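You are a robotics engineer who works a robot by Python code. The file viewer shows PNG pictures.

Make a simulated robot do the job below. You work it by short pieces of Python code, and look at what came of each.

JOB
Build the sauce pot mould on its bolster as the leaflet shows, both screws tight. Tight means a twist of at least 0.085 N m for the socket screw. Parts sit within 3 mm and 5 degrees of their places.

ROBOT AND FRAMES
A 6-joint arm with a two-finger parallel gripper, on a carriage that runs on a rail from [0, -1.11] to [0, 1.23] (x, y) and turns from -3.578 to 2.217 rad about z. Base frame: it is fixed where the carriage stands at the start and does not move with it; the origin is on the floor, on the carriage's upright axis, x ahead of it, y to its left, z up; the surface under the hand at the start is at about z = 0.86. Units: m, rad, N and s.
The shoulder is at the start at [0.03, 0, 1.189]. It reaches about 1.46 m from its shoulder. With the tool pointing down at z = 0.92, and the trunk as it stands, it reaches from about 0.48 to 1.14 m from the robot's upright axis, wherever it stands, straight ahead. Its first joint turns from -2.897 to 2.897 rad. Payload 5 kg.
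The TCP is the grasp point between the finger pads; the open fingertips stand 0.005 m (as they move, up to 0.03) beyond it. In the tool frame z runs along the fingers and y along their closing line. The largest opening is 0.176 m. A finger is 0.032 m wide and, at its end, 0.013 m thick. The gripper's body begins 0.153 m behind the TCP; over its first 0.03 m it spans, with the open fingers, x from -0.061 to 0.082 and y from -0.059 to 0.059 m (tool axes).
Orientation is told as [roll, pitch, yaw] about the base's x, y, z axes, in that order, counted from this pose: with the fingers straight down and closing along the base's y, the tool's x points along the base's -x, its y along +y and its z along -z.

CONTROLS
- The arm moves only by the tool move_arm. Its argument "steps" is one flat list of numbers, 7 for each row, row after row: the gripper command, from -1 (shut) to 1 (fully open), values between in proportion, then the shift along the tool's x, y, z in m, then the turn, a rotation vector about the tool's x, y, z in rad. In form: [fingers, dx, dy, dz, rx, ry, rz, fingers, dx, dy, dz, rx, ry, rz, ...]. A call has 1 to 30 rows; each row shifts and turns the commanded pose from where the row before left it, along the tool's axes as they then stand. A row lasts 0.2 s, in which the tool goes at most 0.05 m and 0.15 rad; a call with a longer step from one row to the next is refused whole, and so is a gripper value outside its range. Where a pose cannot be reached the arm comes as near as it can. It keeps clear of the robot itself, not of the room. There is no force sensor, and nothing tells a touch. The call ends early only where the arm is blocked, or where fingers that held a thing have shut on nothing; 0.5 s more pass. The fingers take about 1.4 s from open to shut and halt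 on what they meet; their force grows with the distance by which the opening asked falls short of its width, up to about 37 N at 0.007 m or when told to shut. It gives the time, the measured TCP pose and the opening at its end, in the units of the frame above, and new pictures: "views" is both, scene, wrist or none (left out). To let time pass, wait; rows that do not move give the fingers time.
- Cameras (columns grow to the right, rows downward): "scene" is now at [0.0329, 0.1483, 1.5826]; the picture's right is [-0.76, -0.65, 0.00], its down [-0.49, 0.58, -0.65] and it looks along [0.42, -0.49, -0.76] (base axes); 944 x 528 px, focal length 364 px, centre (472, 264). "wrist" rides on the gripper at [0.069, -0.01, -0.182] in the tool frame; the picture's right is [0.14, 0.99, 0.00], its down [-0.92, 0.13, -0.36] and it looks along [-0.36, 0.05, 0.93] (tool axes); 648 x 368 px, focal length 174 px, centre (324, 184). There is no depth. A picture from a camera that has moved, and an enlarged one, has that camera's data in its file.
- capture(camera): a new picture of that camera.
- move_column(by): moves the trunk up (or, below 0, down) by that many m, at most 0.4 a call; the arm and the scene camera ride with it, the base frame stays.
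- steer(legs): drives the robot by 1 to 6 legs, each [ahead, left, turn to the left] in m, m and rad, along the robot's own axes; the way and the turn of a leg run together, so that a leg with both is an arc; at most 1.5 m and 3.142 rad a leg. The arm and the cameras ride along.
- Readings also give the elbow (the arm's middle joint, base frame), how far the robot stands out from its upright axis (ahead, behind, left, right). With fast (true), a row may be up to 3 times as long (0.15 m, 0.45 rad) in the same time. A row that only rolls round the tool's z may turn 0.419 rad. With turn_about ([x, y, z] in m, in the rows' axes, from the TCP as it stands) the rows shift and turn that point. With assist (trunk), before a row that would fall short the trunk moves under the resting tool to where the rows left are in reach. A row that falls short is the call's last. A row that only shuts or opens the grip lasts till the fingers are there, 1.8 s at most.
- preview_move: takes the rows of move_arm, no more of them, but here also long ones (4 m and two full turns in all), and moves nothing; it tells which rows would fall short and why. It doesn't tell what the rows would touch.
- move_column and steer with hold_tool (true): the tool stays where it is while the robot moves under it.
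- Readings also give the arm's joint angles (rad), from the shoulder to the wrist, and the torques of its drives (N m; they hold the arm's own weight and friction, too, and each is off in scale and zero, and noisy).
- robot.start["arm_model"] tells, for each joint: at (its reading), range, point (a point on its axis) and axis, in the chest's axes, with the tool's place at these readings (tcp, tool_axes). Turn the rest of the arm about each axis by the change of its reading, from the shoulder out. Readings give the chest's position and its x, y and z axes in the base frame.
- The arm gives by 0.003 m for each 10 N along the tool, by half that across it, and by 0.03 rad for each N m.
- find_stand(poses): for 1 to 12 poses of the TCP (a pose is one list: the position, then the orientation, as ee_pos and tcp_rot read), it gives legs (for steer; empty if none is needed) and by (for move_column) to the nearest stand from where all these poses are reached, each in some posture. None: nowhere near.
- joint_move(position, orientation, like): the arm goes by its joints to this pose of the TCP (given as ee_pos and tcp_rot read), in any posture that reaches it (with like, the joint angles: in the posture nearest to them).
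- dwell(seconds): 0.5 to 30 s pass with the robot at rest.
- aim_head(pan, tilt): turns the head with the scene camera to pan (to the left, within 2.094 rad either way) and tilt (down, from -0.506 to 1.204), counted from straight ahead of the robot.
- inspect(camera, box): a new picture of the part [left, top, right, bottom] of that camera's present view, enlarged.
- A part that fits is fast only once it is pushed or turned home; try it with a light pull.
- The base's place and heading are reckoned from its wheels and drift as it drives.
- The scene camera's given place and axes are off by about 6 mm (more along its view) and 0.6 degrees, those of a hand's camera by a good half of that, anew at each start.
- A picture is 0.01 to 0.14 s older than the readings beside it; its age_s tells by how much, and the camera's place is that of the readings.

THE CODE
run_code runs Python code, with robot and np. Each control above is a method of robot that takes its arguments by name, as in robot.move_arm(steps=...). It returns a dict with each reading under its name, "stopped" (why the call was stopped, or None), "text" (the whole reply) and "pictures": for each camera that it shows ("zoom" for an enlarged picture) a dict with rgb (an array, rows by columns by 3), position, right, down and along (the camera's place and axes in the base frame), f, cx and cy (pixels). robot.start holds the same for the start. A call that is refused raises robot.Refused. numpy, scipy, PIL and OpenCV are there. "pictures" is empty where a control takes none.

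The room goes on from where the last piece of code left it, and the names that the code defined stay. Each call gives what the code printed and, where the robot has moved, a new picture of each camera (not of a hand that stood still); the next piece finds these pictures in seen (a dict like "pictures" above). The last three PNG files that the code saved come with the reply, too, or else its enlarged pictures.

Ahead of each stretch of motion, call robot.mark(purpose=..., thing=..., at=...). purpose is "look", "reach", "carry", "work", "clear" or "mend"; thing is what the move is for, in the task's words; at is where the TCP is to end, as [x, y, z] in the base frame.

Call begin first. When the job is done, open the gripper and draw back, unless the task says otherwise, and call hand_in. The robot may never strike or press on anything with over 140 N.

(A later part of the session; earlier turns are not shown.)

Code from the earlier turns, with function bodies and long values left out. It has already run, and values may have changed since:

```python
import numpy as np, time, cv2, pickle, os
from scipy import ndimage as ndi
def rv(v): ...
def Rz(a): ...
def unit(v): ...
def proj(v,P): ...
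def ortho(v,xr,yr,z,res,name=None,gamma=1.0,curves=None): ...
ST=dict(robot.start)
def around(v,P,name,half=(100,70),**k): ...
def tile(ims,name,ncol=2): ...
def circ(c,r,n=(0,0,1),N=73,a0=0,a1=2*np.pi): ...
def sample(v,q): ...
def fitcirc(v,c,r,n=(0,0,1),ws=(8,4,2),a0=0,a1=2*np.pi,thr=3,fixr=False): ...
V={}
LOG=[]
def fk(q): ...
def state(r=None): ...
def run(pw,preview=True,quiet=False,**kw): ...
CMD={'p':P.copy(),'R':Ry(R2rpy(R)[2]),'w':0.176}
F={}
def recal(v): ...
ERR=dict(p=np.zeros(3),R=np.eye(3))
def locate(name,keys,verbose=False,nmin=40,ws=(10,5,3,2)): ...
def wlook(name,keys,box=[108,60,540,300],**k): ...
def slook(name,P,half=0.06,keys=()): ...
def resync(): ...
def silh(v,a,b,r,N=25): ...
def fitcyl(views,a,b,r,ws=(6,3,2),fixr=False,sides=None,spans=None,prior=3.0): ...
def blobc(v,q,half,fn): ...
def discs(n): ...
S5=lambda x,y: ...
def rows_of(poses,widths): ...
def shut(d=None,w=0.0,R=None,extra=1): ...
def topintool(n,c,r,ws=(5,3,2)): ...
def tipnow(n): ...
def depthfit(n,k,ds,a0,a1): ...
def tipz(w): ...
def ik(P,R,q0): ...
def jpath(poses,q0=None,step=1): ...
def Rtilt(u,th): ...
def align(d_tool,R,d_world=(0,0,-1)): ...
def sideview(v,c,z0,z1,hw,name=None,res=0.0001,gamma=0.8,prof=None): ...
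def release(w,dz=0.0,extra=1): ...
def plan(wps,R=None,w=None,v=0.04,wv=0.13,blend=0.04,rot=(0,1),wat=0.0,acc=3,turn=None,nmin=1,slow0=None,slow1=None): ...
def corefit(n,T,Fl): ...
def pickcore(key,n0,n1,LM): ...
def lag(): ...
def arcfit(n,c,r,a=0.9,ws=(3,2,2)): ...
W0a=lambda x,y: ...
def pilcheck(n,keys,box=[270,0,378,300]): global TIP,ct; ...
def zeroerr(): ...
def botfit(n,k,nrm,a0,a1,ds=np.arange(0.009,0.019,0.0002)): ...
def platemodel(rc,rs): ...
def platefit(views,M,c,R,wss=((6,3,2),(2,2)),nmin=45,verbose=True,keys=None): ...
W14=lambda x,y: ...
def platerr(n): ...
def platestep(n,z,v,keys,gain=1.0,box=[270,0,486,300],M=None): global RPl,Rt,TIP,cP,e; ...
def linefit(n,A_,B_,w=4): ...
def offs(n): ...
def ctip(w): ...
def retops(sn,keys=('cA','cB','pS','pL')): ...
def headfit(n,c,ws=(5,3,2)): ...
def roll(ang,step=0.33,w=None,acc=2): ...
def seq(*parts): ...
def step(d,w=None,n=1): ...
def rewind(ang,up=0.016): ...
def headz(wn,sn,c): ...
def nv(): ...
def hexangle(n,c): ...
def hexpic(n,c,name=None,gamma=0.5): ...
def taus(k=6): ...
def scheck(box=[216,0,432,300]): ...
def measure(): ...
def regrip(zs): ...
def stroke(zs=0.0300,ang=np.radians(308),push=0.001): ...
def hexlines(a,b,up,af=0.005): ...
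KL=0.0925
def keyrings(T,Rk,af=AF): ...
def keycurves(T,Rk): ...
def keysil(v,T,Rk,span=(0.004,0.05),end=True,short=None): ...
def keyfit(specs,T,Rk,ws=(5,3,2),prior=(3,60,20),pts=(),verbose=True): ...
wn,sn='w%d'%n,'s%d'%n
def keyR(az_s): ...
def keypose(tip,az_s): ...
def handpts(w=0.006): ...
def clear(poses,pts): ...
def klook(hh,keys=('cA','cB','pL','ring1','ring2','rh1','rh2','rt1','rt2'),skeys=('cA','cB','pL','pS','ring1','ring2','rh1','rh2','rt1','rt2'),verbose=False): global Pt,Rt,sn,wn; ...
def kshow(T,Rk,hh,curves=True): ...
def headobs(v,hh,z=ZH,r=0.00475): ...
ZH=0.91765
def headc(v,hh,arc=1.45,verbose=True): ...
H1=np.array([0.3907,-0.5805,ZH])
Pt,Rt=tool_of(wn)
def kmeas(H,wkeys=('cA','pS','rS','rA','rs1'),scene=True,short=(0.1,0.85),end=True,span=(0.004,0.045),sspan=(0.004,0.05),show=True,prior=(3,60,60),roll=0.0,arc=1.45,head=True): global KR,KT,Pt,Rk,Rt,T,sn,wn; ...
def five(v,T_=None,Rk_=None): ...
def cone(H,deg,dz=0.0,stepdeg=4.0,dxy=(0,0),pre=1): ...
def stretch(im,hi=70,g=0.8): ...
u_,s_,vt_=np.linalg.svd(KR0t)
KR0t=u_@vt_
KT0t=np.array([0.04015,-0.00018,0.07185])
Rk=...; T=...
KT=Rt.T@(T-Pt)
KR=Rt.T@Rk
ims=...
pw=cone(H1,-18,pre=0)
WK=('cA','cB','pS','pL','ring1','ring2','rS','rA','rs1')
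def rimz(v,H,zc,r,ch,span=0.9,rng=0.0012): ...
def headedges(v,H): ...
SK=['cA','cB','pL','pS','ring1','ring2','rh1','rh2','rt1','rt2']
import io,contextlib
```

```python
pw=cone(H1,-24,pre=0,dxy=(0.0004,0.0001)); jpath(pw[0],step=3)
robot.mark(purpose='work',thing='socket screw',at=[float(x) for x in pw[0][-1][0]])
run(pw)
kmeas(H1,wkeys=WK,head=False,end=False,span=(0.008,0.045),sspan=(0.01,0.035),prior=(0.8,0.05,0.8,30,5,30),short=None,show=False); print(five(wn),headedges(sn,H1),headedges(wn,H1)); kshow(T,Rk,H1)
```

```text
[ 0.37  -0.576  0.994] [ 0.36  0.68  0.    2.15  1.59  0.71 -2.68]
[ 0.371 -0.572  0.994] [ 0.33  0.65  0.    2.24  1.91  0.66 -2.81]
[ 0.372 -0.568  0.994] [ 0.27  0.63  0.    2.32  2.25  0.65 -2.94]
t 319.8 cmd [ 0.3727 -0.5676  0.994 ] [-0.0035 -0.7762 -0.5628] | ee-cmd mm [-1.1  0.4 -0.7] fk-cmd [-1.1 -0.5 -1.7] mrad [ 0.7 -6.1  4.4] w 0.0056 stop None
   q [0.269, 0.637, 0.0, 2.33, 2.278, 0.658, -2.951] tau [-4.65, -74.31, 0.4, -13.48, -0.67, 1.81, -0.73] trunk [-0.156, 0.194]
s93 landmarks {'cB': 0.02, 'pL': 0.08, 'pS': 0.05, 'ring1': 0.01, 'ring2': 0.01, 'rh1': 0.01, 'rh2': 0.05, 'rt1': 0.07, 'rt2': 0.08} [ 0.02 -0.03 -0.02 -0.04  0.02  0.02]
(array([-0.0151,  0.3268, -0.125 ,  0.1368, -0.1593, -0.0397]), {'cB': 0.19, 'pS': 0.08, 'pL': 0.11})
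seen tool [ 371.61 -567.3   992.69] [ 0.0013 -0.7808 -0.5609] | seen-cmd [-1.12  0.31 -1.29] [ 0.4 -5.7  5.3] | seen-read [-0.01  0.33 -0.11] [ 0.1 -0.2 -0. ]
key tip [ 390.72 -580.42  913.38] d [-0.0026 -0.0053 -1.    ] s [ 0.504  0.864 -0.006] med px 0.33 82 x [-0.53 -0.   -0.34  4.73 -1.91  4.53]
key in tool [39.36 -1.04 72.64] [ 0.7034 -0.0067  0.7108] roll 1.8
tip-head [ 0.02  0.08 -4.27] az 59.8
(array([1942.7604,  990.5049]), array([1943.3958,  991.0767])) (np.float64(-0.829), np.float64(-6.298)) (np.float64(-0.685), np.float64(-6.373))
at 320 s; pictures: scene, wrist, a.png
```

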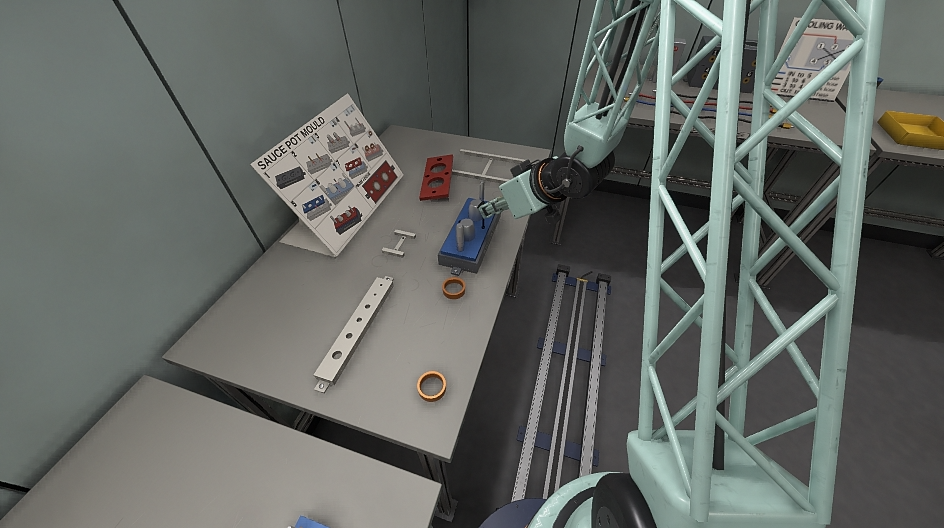

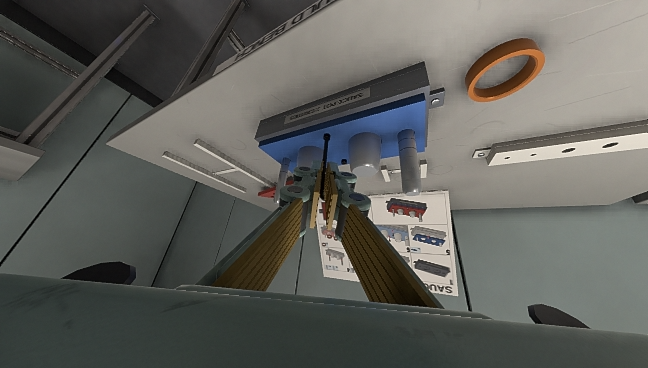

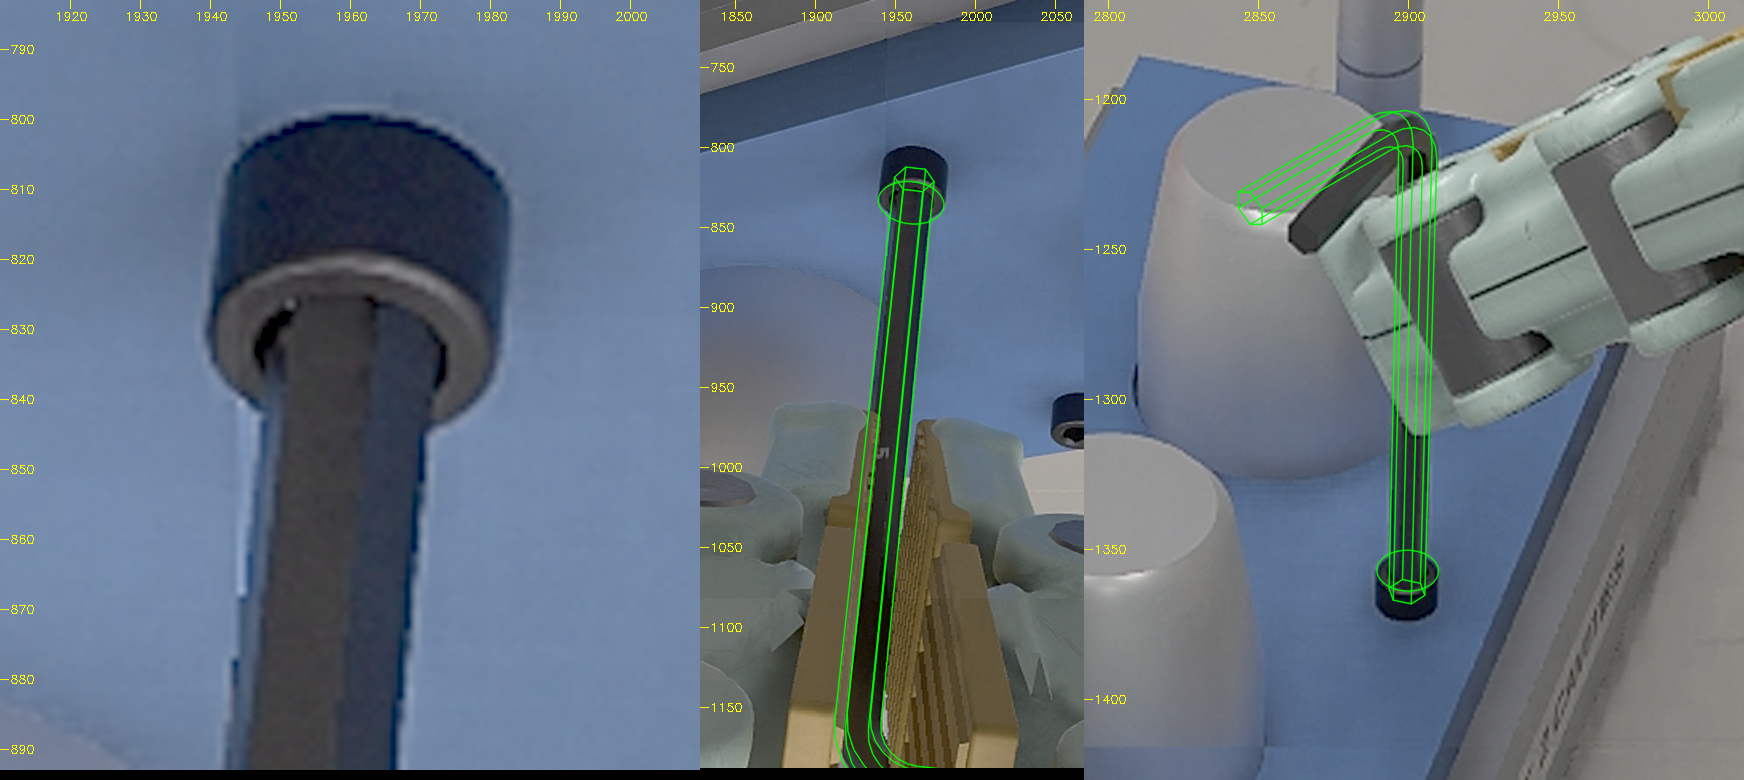

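```python
def rollscan(sn,T,Rk,rng=np.arange(-10,45,1.0)):
    best=[]
    for a in rng:
        R_=Rk@rv(np.array([0,-np.radians(a),0])); C=T-R_[:,1]*KL+np.outer(np.linspace(0.012,0.031,14),R_[:,0])
        best.append(sample(sn,proj(sn,C)).mean())
    b=ndi.gaussian_filter1d(np.array(best),2,mode='nearest'); return rng[b.argmin()]
def krefit(H,roll=None,sspan=(0.01,0.035),span=(0.008,0.03),short=(0.2,0.9),end=False,prior=(0.8,0.05,0.8,30,60,30),send=None):
    global T,Rk,KT,KR
    a=rollscan(sn,T,Rk) if roll is None else roll
    T,Rk=keyfit([(wn,dict(span=span,end=end)),(sn,dict(span=sspan,short=short,end=end if send is None else send))],T,Rk@rv(np.array([0,-np.radians(a),0])),prior=prior,ws=(3,2,2))
    KT=Rt.T@(T-Pt); KR=Rt.T@Rk
    print('scan',a,'key in tool',np.round(KT*1e3,2),KR[:,1],'roll',round(np.degrees(np.arctan2(KR[:,0]@unit([1,0,-1]),KR[1,0])),1)); print('tip-head',np.round((T-H)*1e3,2),'az',round(np.degrees(np.arctan2(Rk[1,0],Rk[0,0])),1))
krefit(H1); kshow(T,Rk,H1)
tile([stretch(around(v,H1,None,half=(26,20),s=10,ticks=False),60) for v in ('w91','w92','w93')],'b.png',3)
```

```text
key tip [ 390.78 -580.54  913.38] d [ 0.0011 -0.0107 -0.9999] s [ 0.236  0.972 -0.01 ] med px 0.09 104 x [-0.1   0.   -0.08 -4.78 41.98  4.5 ]
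scan 19.0 key in tool [39.28 -1.11 72.72] [ 0.6991 -0.0094  0.715 ] roll 18.4
tip-head [ 0.08 -0.04 -4.27] az 76.3
at 320 s; pictures: a.png, b.png
```

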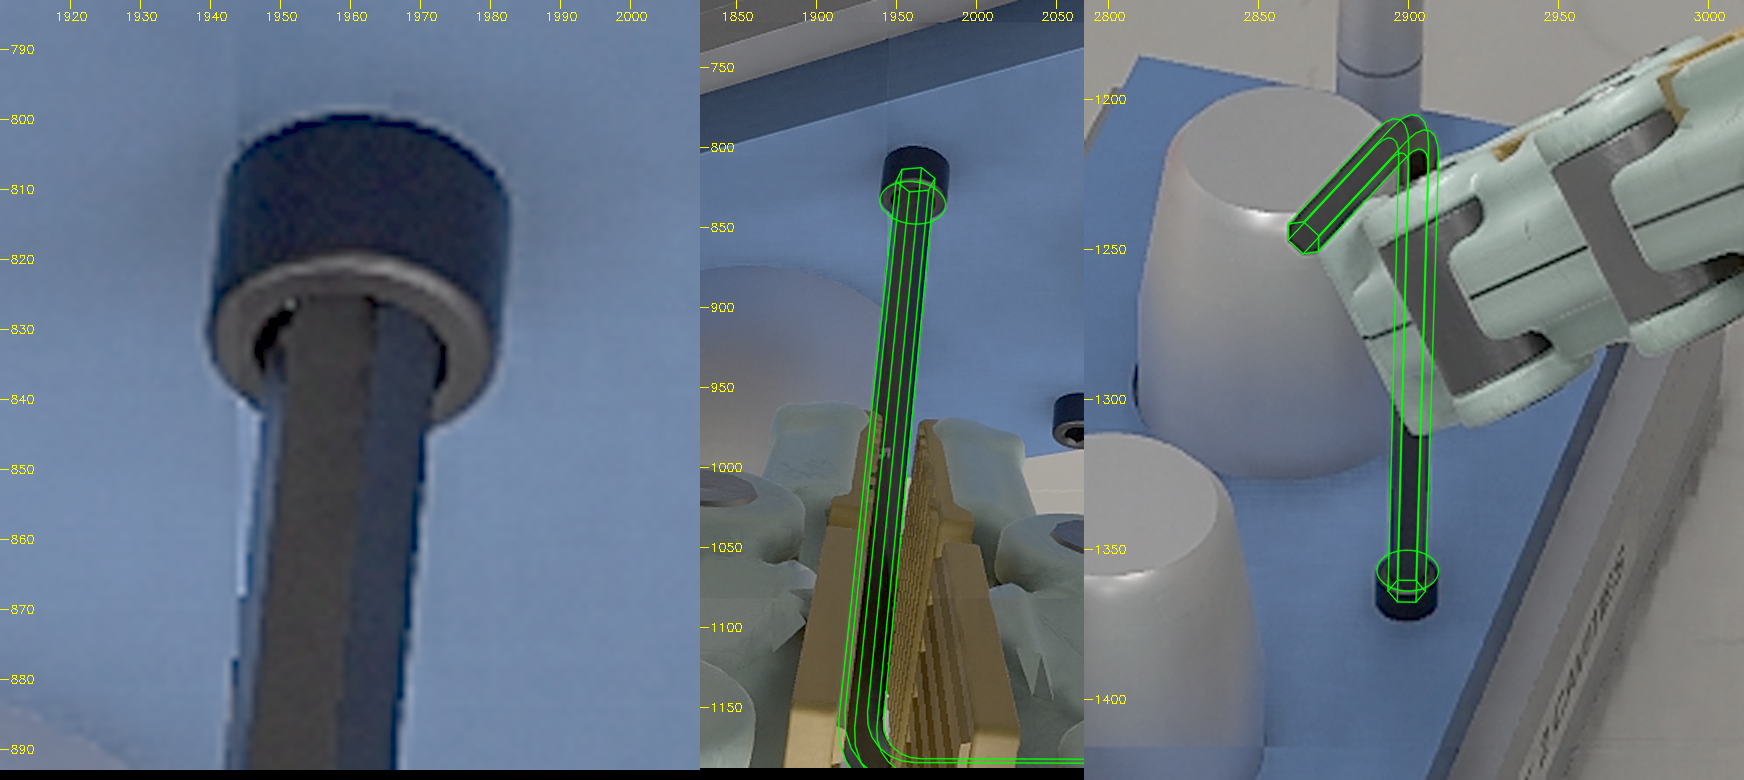

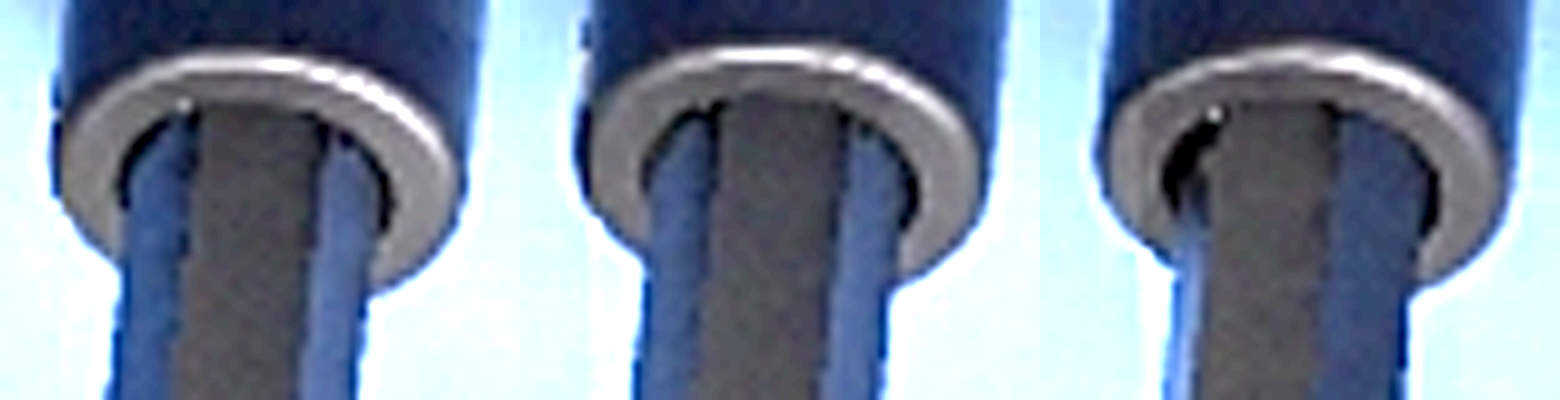

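```python
def conerows(H,rows):
    P=CMD['p']+ERR['p']; R=ERR['R']@CMD['R']; poses=[]
    for r in rows:
        Q=Rz(np.radians(r[0])); d=np.array([0,0,r[1]])+(np.r_[r[2],0] if len(r)>2 else 0); poses.append((H+Q@(P-H)-ERR['p']+d,ERR['R'].T@Q@R))
    return poses,[0.0]*len(poses)
rows=[(1.2,0.0003),(1.8,0.002),(2,0.0045),(2.5,0.007),(5,0.009),(10,0.0105)]+[(a,0.012) for a in (17,24.5,32,39.5,47,53.5,58,60)]
pw=conerows(H1,rows); jpath(pw[0],step=3)
robot.mark(purpose='carry',thing='hex key',at=[float(x) for x in pw[0][-1][0]-[0,0,0.012]])
run(pw)
kmeas(H1,wkeys=WK,head=True,end=False,span=(0.004,0.03),sspan=(0.004,0.035),prior=(0.8,0.05,0.8,30,5,30),short=None,show=False); krefit(H1,end=True,prior=(1,1,1,30,60,30)); print(five(wn),headedges(sn,H1),headedges(wn,H1)); kshow(T,Rk,H1)
def sockpic(v,H,az,name=None):
    im=ortho(v,[H[0]-0.006,H[0]+0.006],[H[1]-0.006,H[1]+0.006],ZH-0.0004,0.00002,'c.png',gamma=0.45,curves=[np.array([H+[0,0,-0.0004]+r*np.array([np.cos(a),np.sin(a),0]) for r in (0.0033,0.0045)]) for a in np.radians(az+60*np.arange(6))]); return im
az=np.degrees(np.arctan2(Rk[1,0],Rk[0,0])); tile([sockpic(wn,H1,az),sockpic(sn,H1,az)],'c.png')
```

```text
[ 0.372 -0.568  0.994] [ 0.27  0.63  0.    2.32  2.25  0.65 -2.94]
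[ 0.372 -0.568  1.001] [ 0.28  0.62  0.    2.31  2.19  0.64 -2.91]
[ 0.37  -0.574  1.006] [ 0.35  0.65  0.    2.2   1.73  0.68 -2.72]
[ 0.369 -0.583  1.006] [ 0.39  0.72  0.    1.98  1.19  0.85 -2.53]
[ 0.371 -0.59   1.006] [ 0.37  0.79  0.    1.78  0.89  1.05 -2.49]
t 323.1 cmd [ 0.3708 -0.5907  1.006 ] [ 0.0045 -0.7755  0.4788] | ee-cmd mm [-0.4  1.  -1.2] fk-cmd [-0.3  0.5 -1.4] mrad [-2.  -4.   5.4] w 0.0056 stop None
   q [0.372, 0.801, 0.0, 1.754, 0.869, 1.072, -2.496] tau [-3.59, -93.68, 0.49, -20.97, 1.1, 1.67, -0.93] trunk [-0.156, 0.194]
s94 landmarks {'cA': 0.06, 'cB': 0.04, 'pL': 0.04, 'pS': 0.02, 'ring1': 0.05, 'ring2': 0.02, 'rh1': 0.06, 'rh2': 0.02, 'rt1': 0.03, 'rt2': 0.06} [ 0.02 -0.02 -0.02 -0.04  0.03  0.03]
(array([-0.6843, -0.5186, -0.2246,  0.8663,  0.7545, -0.2628]), {'cA': 0.09, 'pS': 0.04, 'ring1': 0.05, 'rS': 0.16, 'rA': 0.03, 'rs1': 0.08})
  outer [-0.26 -0.21  0.  ] 73 chamfer [-0.25 -0.24  0.  ] 6.42 54
seen tool [ 370.02 -590.26 1004.43] [ 0.0008 -0.7778  0.486 ] | seen-cmd [-0.83  0.48 -1.55] [-1.2 -3.3  4.5] | seen-read [-0.46 -0.28 -0.26] [ 0.9  0.8 -0.3]
key tip [ 390.84 -579.88  925.05] d [ 0.0042 -0.0009 -1.    ] s [-0.846  0.533 -0.004] med px 0.14 86 x [   0.4    -0.     -0.37   -2.12 -200.44   -5.72]
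key in tool [39.13 -0.61 72.88] [ 0.6994 -0.0033  0.7147] roll 29.9
tip-head [0.14 0.62 7.4 ] az 147.8
key tip [ 390.85 -580.    925.53] d [ 0.0035 -0.0087 -1.    ] s [-0.816  0.579 -0.008] med px 0.17 118 x [  -0.09   -0.48    0.09    6.53 -119.75    4.41]
scan -10.0 key in tool [38.83 -0.72 72.5 ] [ 0.7024 -0.0099  0.7117] roll 26.8
tip-head [0.15 0.5  7.88] az 144.7
(array([1941.6484,  991.4911]), array([1939.6543,  994.007 ])) (np.float64(-0.866), np.float64(-6.295)) (np.float64(-0.294), np.float64(-6.119))
at 323 s; pictures: scene, wrist, a.png, c.png
```

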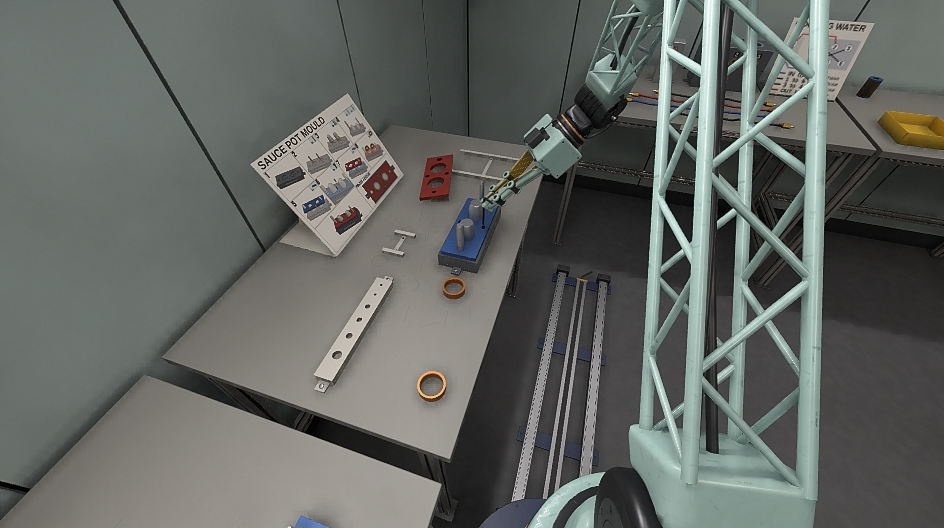

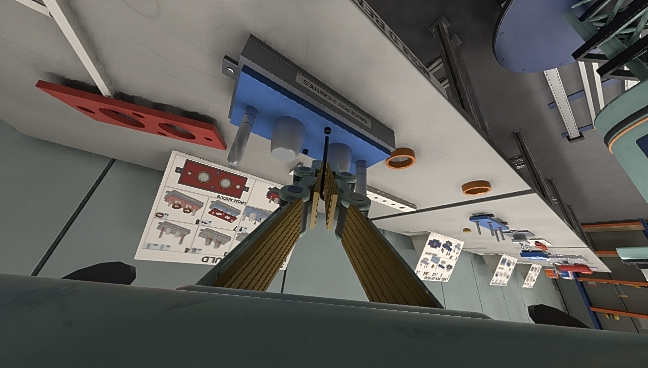

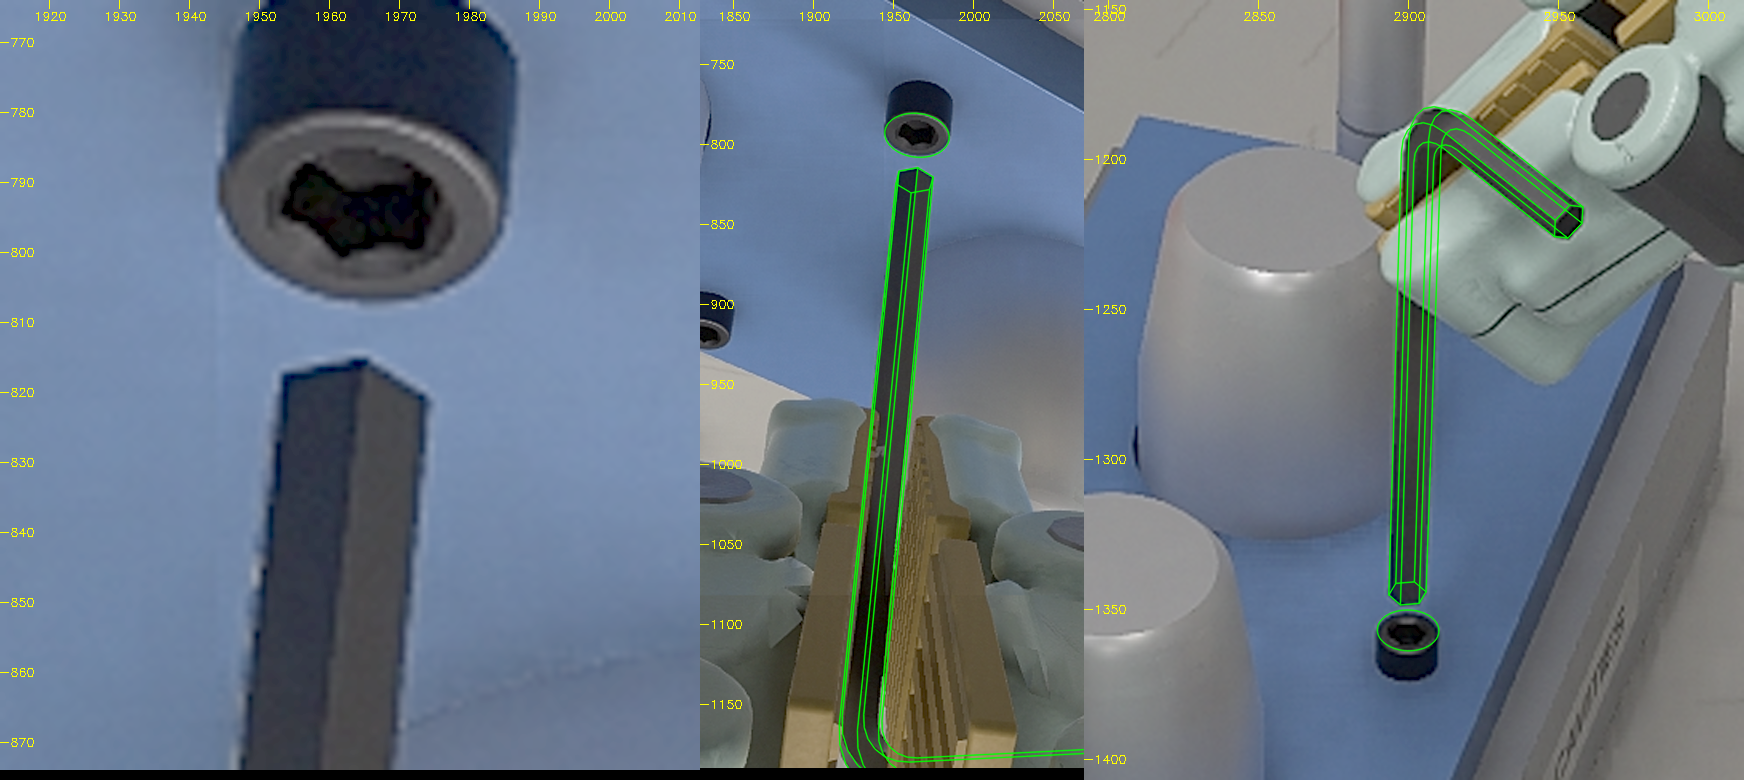

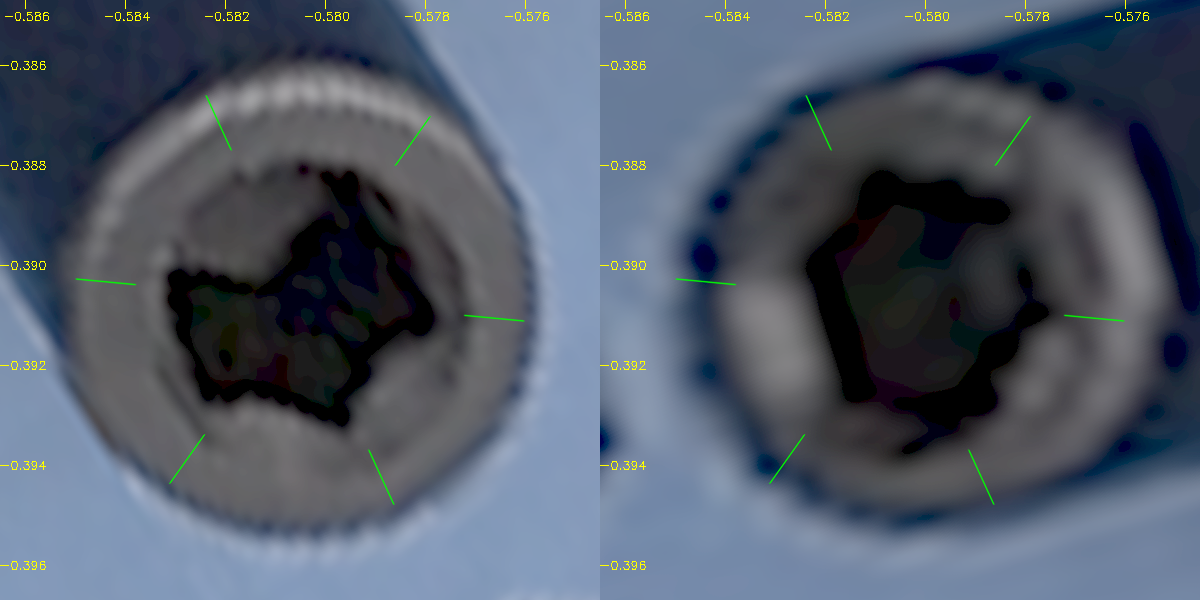

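```python
e=T-H1; dx=-e[:2]
rows=[(-2,-0.0008,dx*0.3),(-5,-0.0022,dx*0.7),(-7.5,-0.004,dx),(-8.3,-0.0055,dx),(-8.3,-0.0064,dx)]
run(conerows(T,rows))
kmeas(H1,wkeys=WK,head=False,end=False,span=(0.006,0.03),sspan=(0.006,0.035),prior=(0.5,0.05,0.5,30,60,30),short=(0.2,0.9))
```

```text
t 324.2 cmd [ 0.3694 -0.5881  0.9996] [ 0.004  -0.7752  0.3343] | ee-cmd mm [ 0.9  0.7 -0.9] fk-cmd [ 0.3 -0.2 -0.7] mrad [ 0.5 -7.7  4.8] w 0.0056 stop None
   q [0.384, 0.777, 0.0, 1.843, 0.991, 0.981, -2.508] tau [-3.82, -90.32, 0.71, -20.33, 1.02, 1.71, -0.93] trunk [-0.156, 0.194]
s95 landmarks {'cA': 0.05, 'cB': 0.03, 'pL': 0.01, 'pS': 0.09, 'ring1': 0.03, 'ring2': 0.02, 'rh1': 0.04, 'rh2': 0.01, 'rt1': 0.04, 'rt2': 0.06} [ 0.02  0.01  0.   -0.02 -0.    0.  ]
(array([-1.6883, -0.3917, -0.3696,  0.9661,  0.1536, -1.4903]), {'pS': 0.06, 'ring1': 0.08, 'rS': 0.06, 'rA': 0.1, 'rs1': 0.01})
seen tool [ 368.4  -588.42  998.46] [ 0.0027 -0.7835  0.3386] | seen-cmd [-1.03 -0.29 -1.12] [ 1.9 -8.1  3.4] | seen-read [-1.6  -0.55 -0.33] [ 1.   0.2 -1.5]
key tip [ 391.12 -580.81  919.67] d [ 0.0051 -0.0026 -1.    ] s [-0.724  0.689 -0.006] med px 0.15 106 x [-0.01  0.02 -0.34 -1.11 -2.38 -3.75]
key in tool [38.63 -0.57 72.72] [ 0.7029 -0.0061  0.7112] roll 26.9
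tip-head [ 0.42 -0.31  2.02] az 136.4
at 324 s; pictures: scene, wrist, a.png
```

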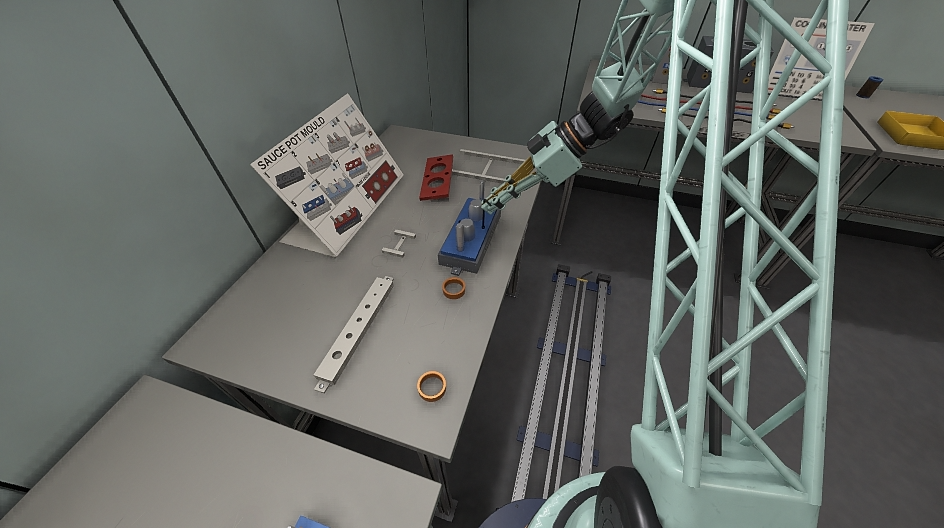

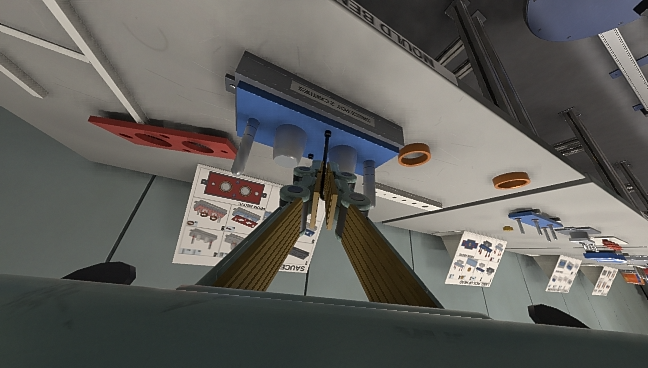

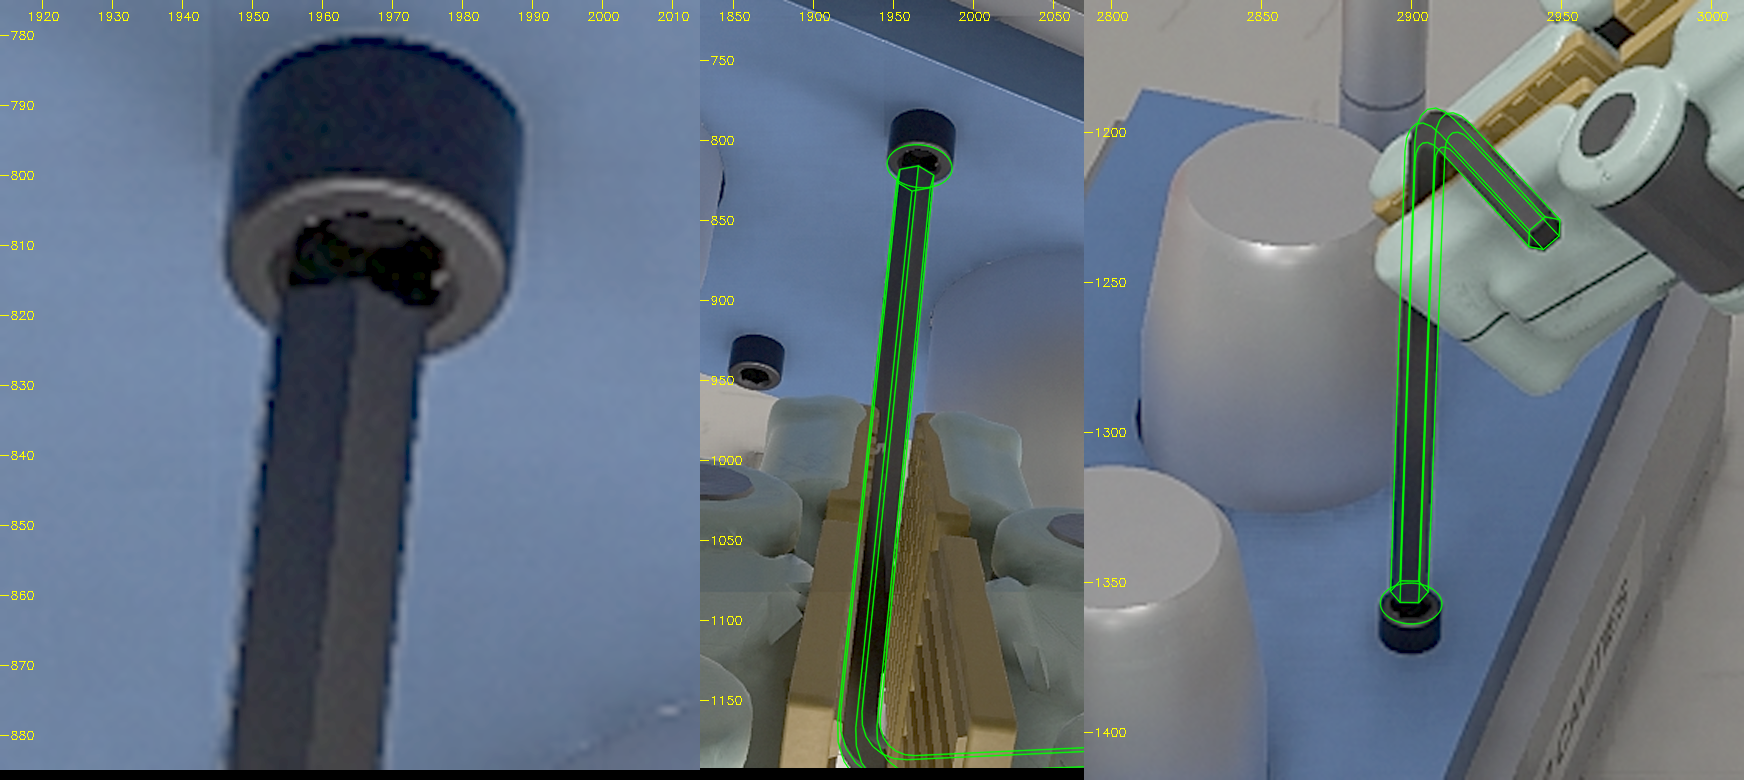

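```python
e=T-H1; dx=-e[:2]*0.9
pw=seq(lambda:conerows(T,[(0,-z,dx) for z in (0.0006,0.0018,0.0032,0.0046,0.0056,0.0058)]),lambda:cone(H1,-14,pre=0,stepdeg=3))
robot.mark(purpose='work',thing='socket screw',at=[float(x) for x in pw[0][-1][0]])
run(pw)
kmeas(H1,wkeys=WK,head=False,end=False,span=(0.008,0.03),sspan=(0.01,0.035),prior=(0.8,0.05,0.8,30,0.5,30),short=None,show=False); krefit(H1); print(headedges(sn,H1)); kshow(T,Rk,H1)
```

```text
t 327.3 cmd [ 0.3679 -0.5821  0.9938] [ 0.0011 -0.7752  0.092 ] | ee-cmd mm [-0.1  0.4  0. ] fk-cmd [ 1.4 -0.1 -1.4] mrad [ 0.6 -8.   4.2] w 0.0056 stop None
   q [0.387, 0.733, 0.0, 1.997, 1.248, 0.836, -2.573] tau [-2.44, -82.82, 0.64, -16.5, 0.27, 1.44, -1.23] trunk [-0.156, 0.194]
s96 landmarks {'cA': 0.04, 'cB': 0.02, 'pL': 0.02, 'pS': 0.04, 'ring1': 0.01, 'ring2': 0.04, 'rh1': 0.03, 'rh2': 0.01, 'rt1': 0.06, 'rt2': 0.04} [ 0.01 -0.09 -0.06 -0.    0.01  0.04]
(array([-0.8188, -0.5169, -0.5951, -0.0142, -0.7313,  0.6741]), {'pS': 0.08, 'pL': 0.02, 'rA': 0.06, 'rs1': 0.13})
seen tool [ 367.77 -582.38  992.62] [ 0.0005 -0.7842  0.097 ] | seen-cmd [-0.11 -0.25 -1.16] [ 0.4 -9.   4.6] | seen-read [-0.78 -0.4  -0.47] [-0.  -0.7  0.7]
key tip [ 390.83 -580.62  913.85] d [-0.0024  0.0001 -1.    ] s [-0.537  0.843  0.001] med px 0.29 86 x [ 0.45 -0.    0.77  3.57 -0.14 -8.65]
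key in tool [39.26 -0.52 72.1 ] [0.708  0.     0.7062] roll 26.9
tip-head [ 0.13 -0.12 -3.8 ] az 122.5
key tip [ 390.68 -580.61  913.84] d [-0.0086 -0.0013 -1.    ] s [-0.621  0.784  0.004] med px 0.09 106 x [ 0.11  0.01  0.11  5.6  54.06 -2.9 ]
scan 9.0 key in tool [39.37 -0.5  72.  ] [ 0.7124 -0.0008  0.7018] roll 32.8
tip-head [-0.02 -0.11 -3.81] az 128.4
(np.float64(-0.867), np.float64(-6.292))
at 327 s; pictures: scene, wrist, a.png
```

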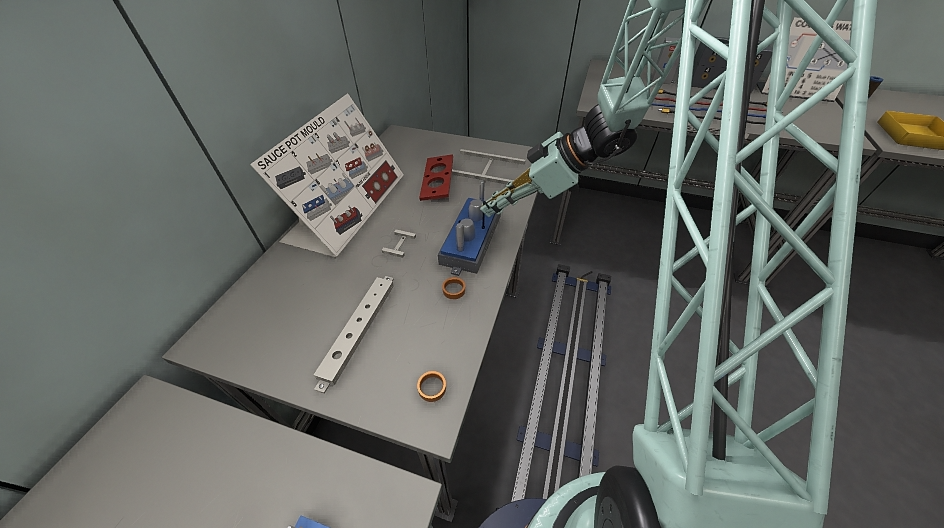

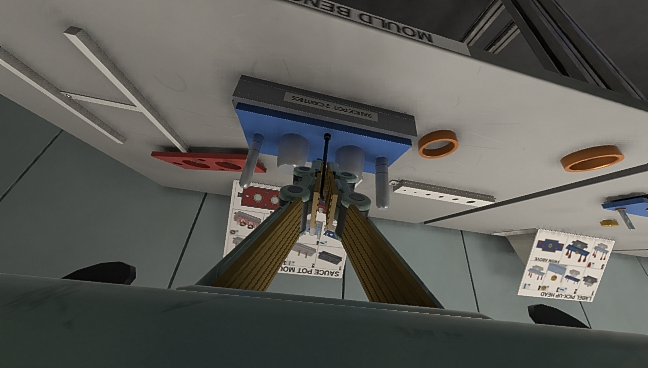

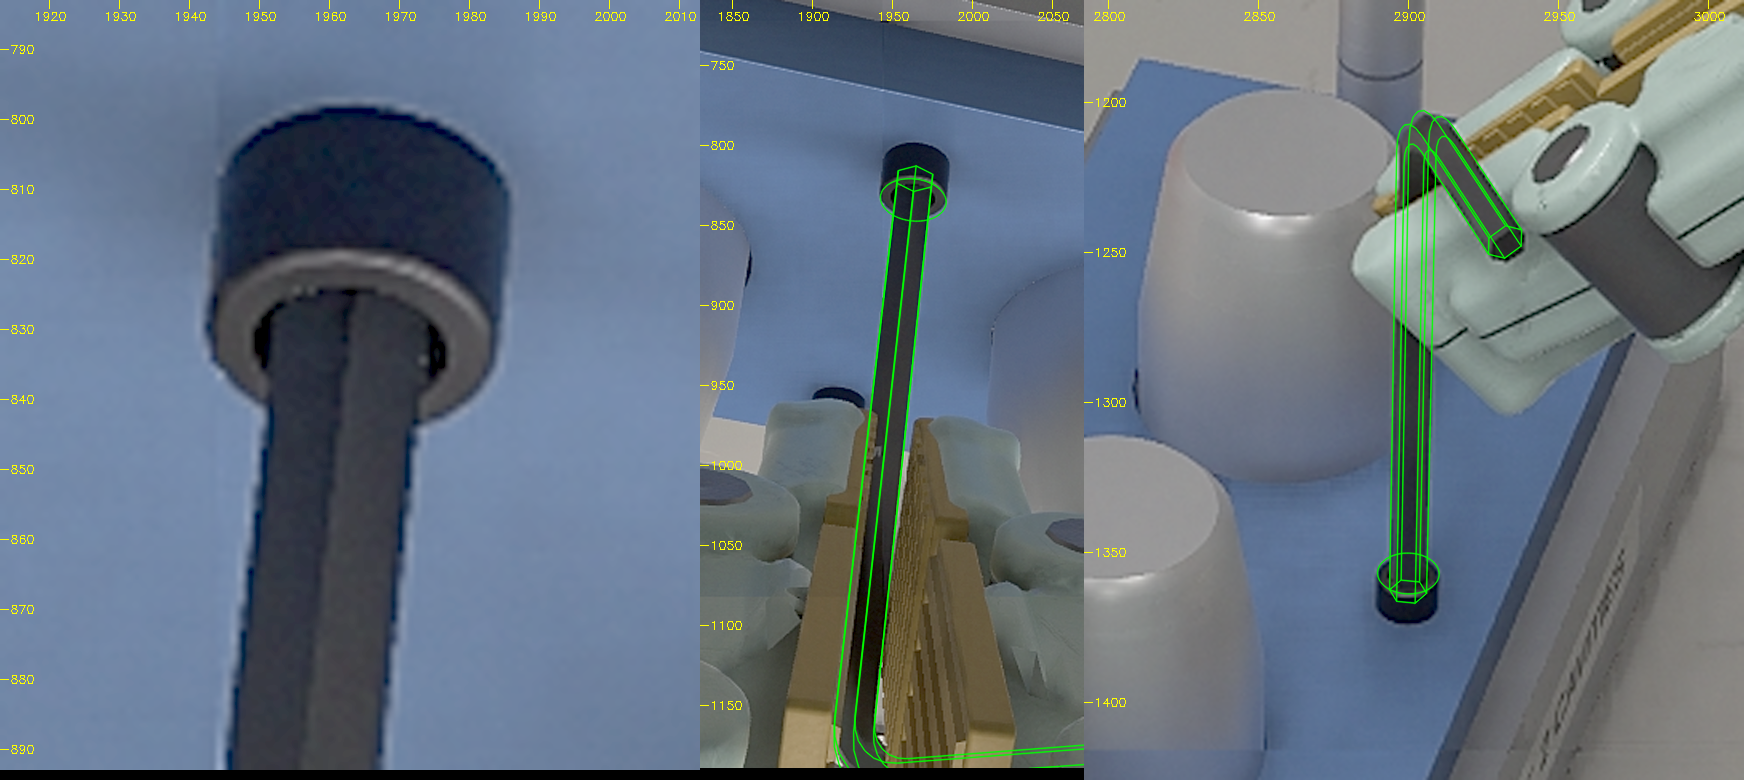

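```python
pw=cone(H1,-14,pre=0,stepdeg=3,dxy=(-0.0003,0))
robot.mark(purpose='work',thing='socket screw',at=[float(x) for x in pw[0][-1][0]])
run(pw)
kmeas(H1,wkeys=WK,head=False,end=False,span=(0.008,0.03),sspan=(0.01,0.035),prior=(0.8,0.05,0.8,30,0.5,30),short=None,show=False); krefit(H1); print(headedges(sn,H1)); kshow(T,Rk,H1)
```

```text
t 329.0 cmd [ 0.3678 -0.5765  0.9938] [-0.002  -0.7754 -0.1502] | ee-cmd mm [ 0.8  0.3 -1.3] fk-cmd [ 0.7 -0.2 -1.3] mrad [ -5.6 -15.2   9.8] w 0.0056 stop None
   q [0.372, 0.691, 0.0, 2.14, 1.581, 0.737, -2.704] tau [-2.1, -79.03, 0.83, -15.76, -0.98, 1.07, -0.14] trunk [-0.156, 0.194]
s97 landmarks {'cA': 0.04, 'cB': 0.04, 'pL': 0.03, 'pS': 0.04, 'ring1': 0.02, 'ring2': 0.03, 'rh1': 0.03, 'rh2': 0.01, 'rt1': 0.02, 'rt2': 0.04} [ 0.03 -0.07 -0.04  0.01 -0.01 -0.01]
(array([-1.0777, -0.8057,  0.0964,  1.4352,  1.1162,  1.0262]), {'cB': 0.34, 'pS': 0.21, 'pL': 0.19, 'rS': 0.13, 'rA': 0.17, 'rs1': 0.47})
seen tool [ 367.39 -576.97  992.37] [-0.005  -0.7901 -0.1379] | seen-cmd [-0.42 -0.44 -1.41] [ -4.2 -14.3  10.1] | seen-read [-1.15 -0.52 -0.12] [1.4 1.1 1. ]
key tip [ 390.5  -580.59  913.73] d [-0.0056  0.0035 -1.    ] s [-0.418  0.908  0.005] med px 0.15 86 x [ 0.4  -0.   -0.2  -1.02 -0.03 -7.57]
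key in tool [39.41 -0.05 71.96] [0.7146 0.0061 0.6995] roll 32.8
tip-head [-0.2  -0.09 -3.92] az 114.7
key tip [ 390.76 -580.58  913.73] d [ 0.0045  0.0042 -1.    ] s [-0.466  0.885  0.002] med px 0.21 104 x [-0.11 -0.01 -0.23 -9.18 -0.91  4.07]
scan 3.0 key in tool [39.23 -0.01 72.14] [0.7077 0.0082 0.7064] roll 35.9
tip-head [ 0.06 -0.08 -3.92] az 117.8
(np.float64(-0.851), np.float64(-6.29))
at 329 s; pictures: scene, wrist, a.png
```

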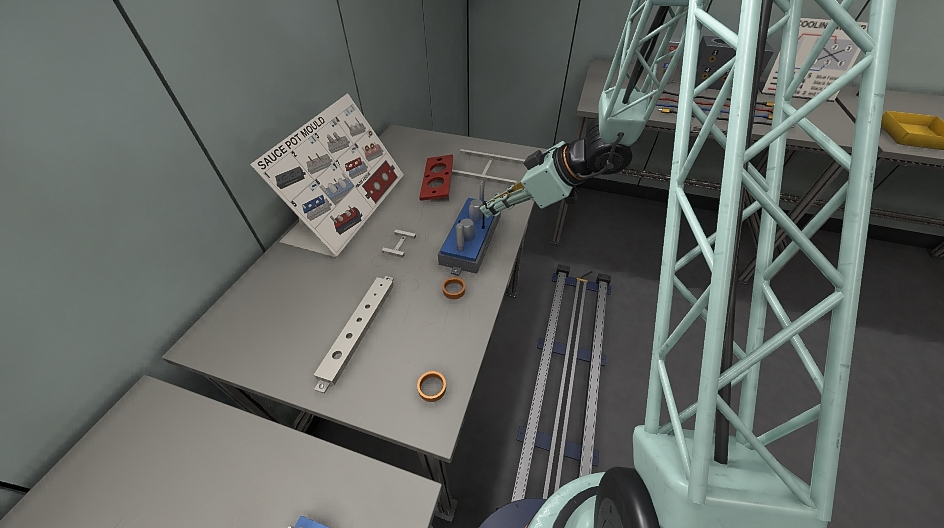

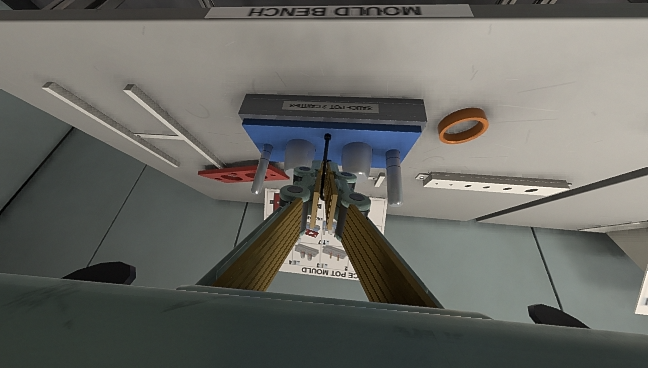

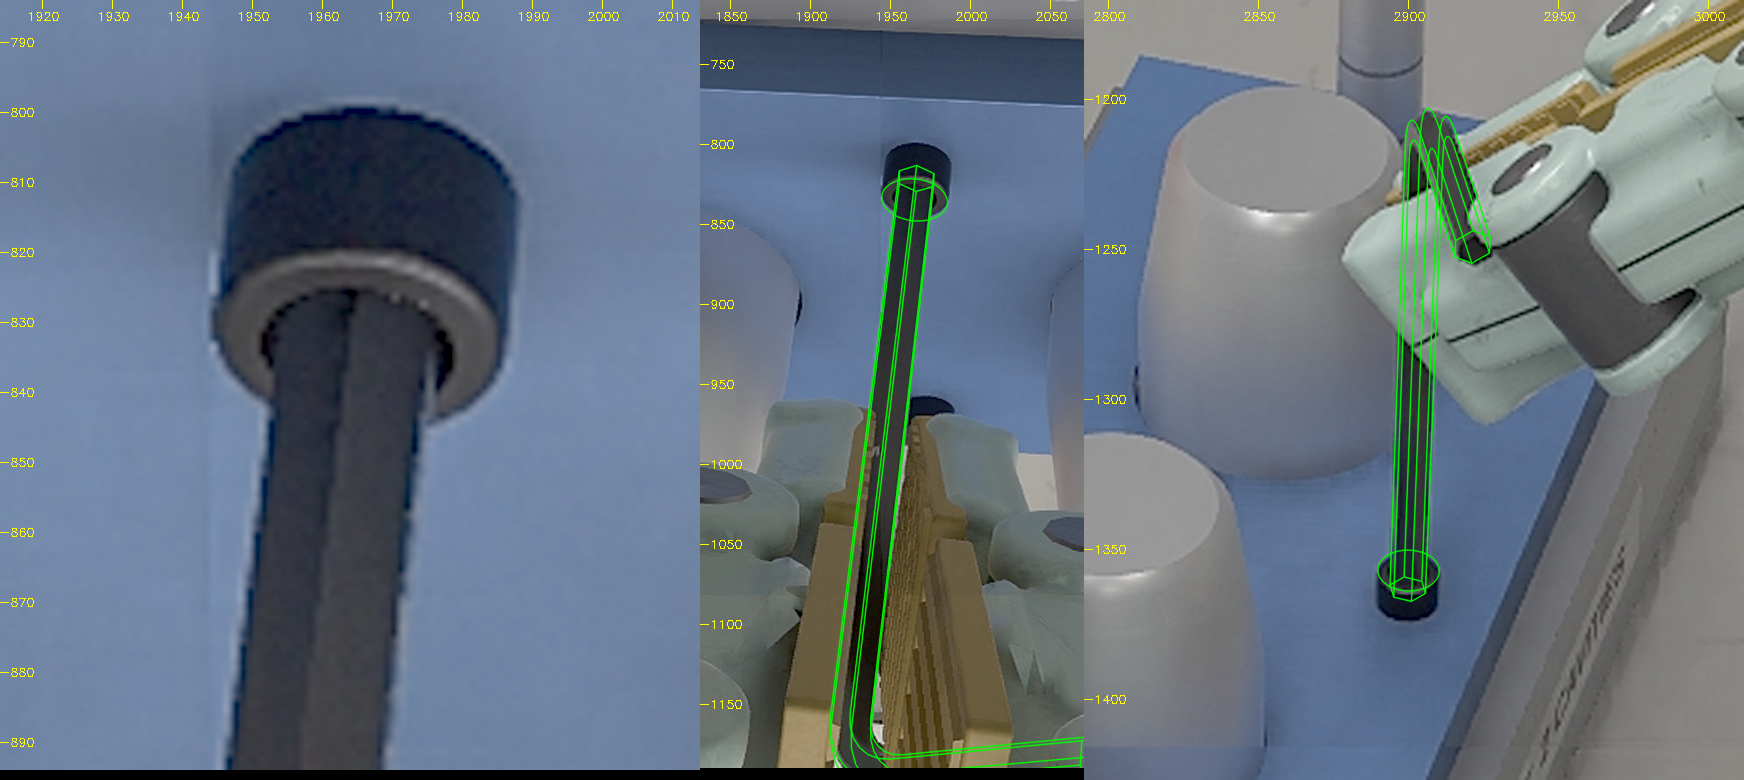

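```python
Tq=taus(2); state()
P_,R_,J_=fk(ST['joint angles']); tip=P_+R_@KT
Jt=np.vstack([J_[:3]+np.cross(J_[3:].T,tip-P_).T,J_[3:]]); print(np.round(Jt,3))
```

```text
[[ -1.75  -78.77    0.76  -14.16   -0.4     0.83   -0.76    5.6    -2.705]
 [ -2.23  -78.87    0.84  -14.25   -0.35    0.84   -0.82    5.6    -2.705]]
mean [ -1.99  -78.82    0.8   -14.205  -0.375   0.835  -0.79    5.6    -2.705] twist 0.16699999999999993 +- 0.02999999999999997
t 330.0 cmd [ 0.3678 -0.5765  0.9938] [-0.002  -0.7754 -0.1502] | ee-cmd mm [ 0.7  0.3 -1.3] fk-cmd [ 0.3 -0.8 -1.6] mrad [ -6.5 -13.8   8. ] w 0.0056 stop None
   q [0.372, 0.691, 0.0, 2.14, 1.583, 0.735, -2.705] tau [-2.23, -78.87, 0.84, -14.25, -0.35, 0.84, -0.82] trunk [-0.156, 0.194]
[[-0.663 -0.051  0.    -0.139  0.057  0.305  0.006]
 [-0.375  0.27   0.     0.734 -0.227  0.13   0.039]
 [-0.    -0.722 -0.    -0.273  0.075  0.235 -0.   ]
 [ 0.     0.983  0.     0.983  0.057  0.165  0.702]
 [ 0.     0.186  0.     0.186 -0.3   -0.938 -0.106]
 [-1.     0.     0.     0.    -0.952  0.306 -0.704]]
at 330 s; pictures: scene, wrist
```

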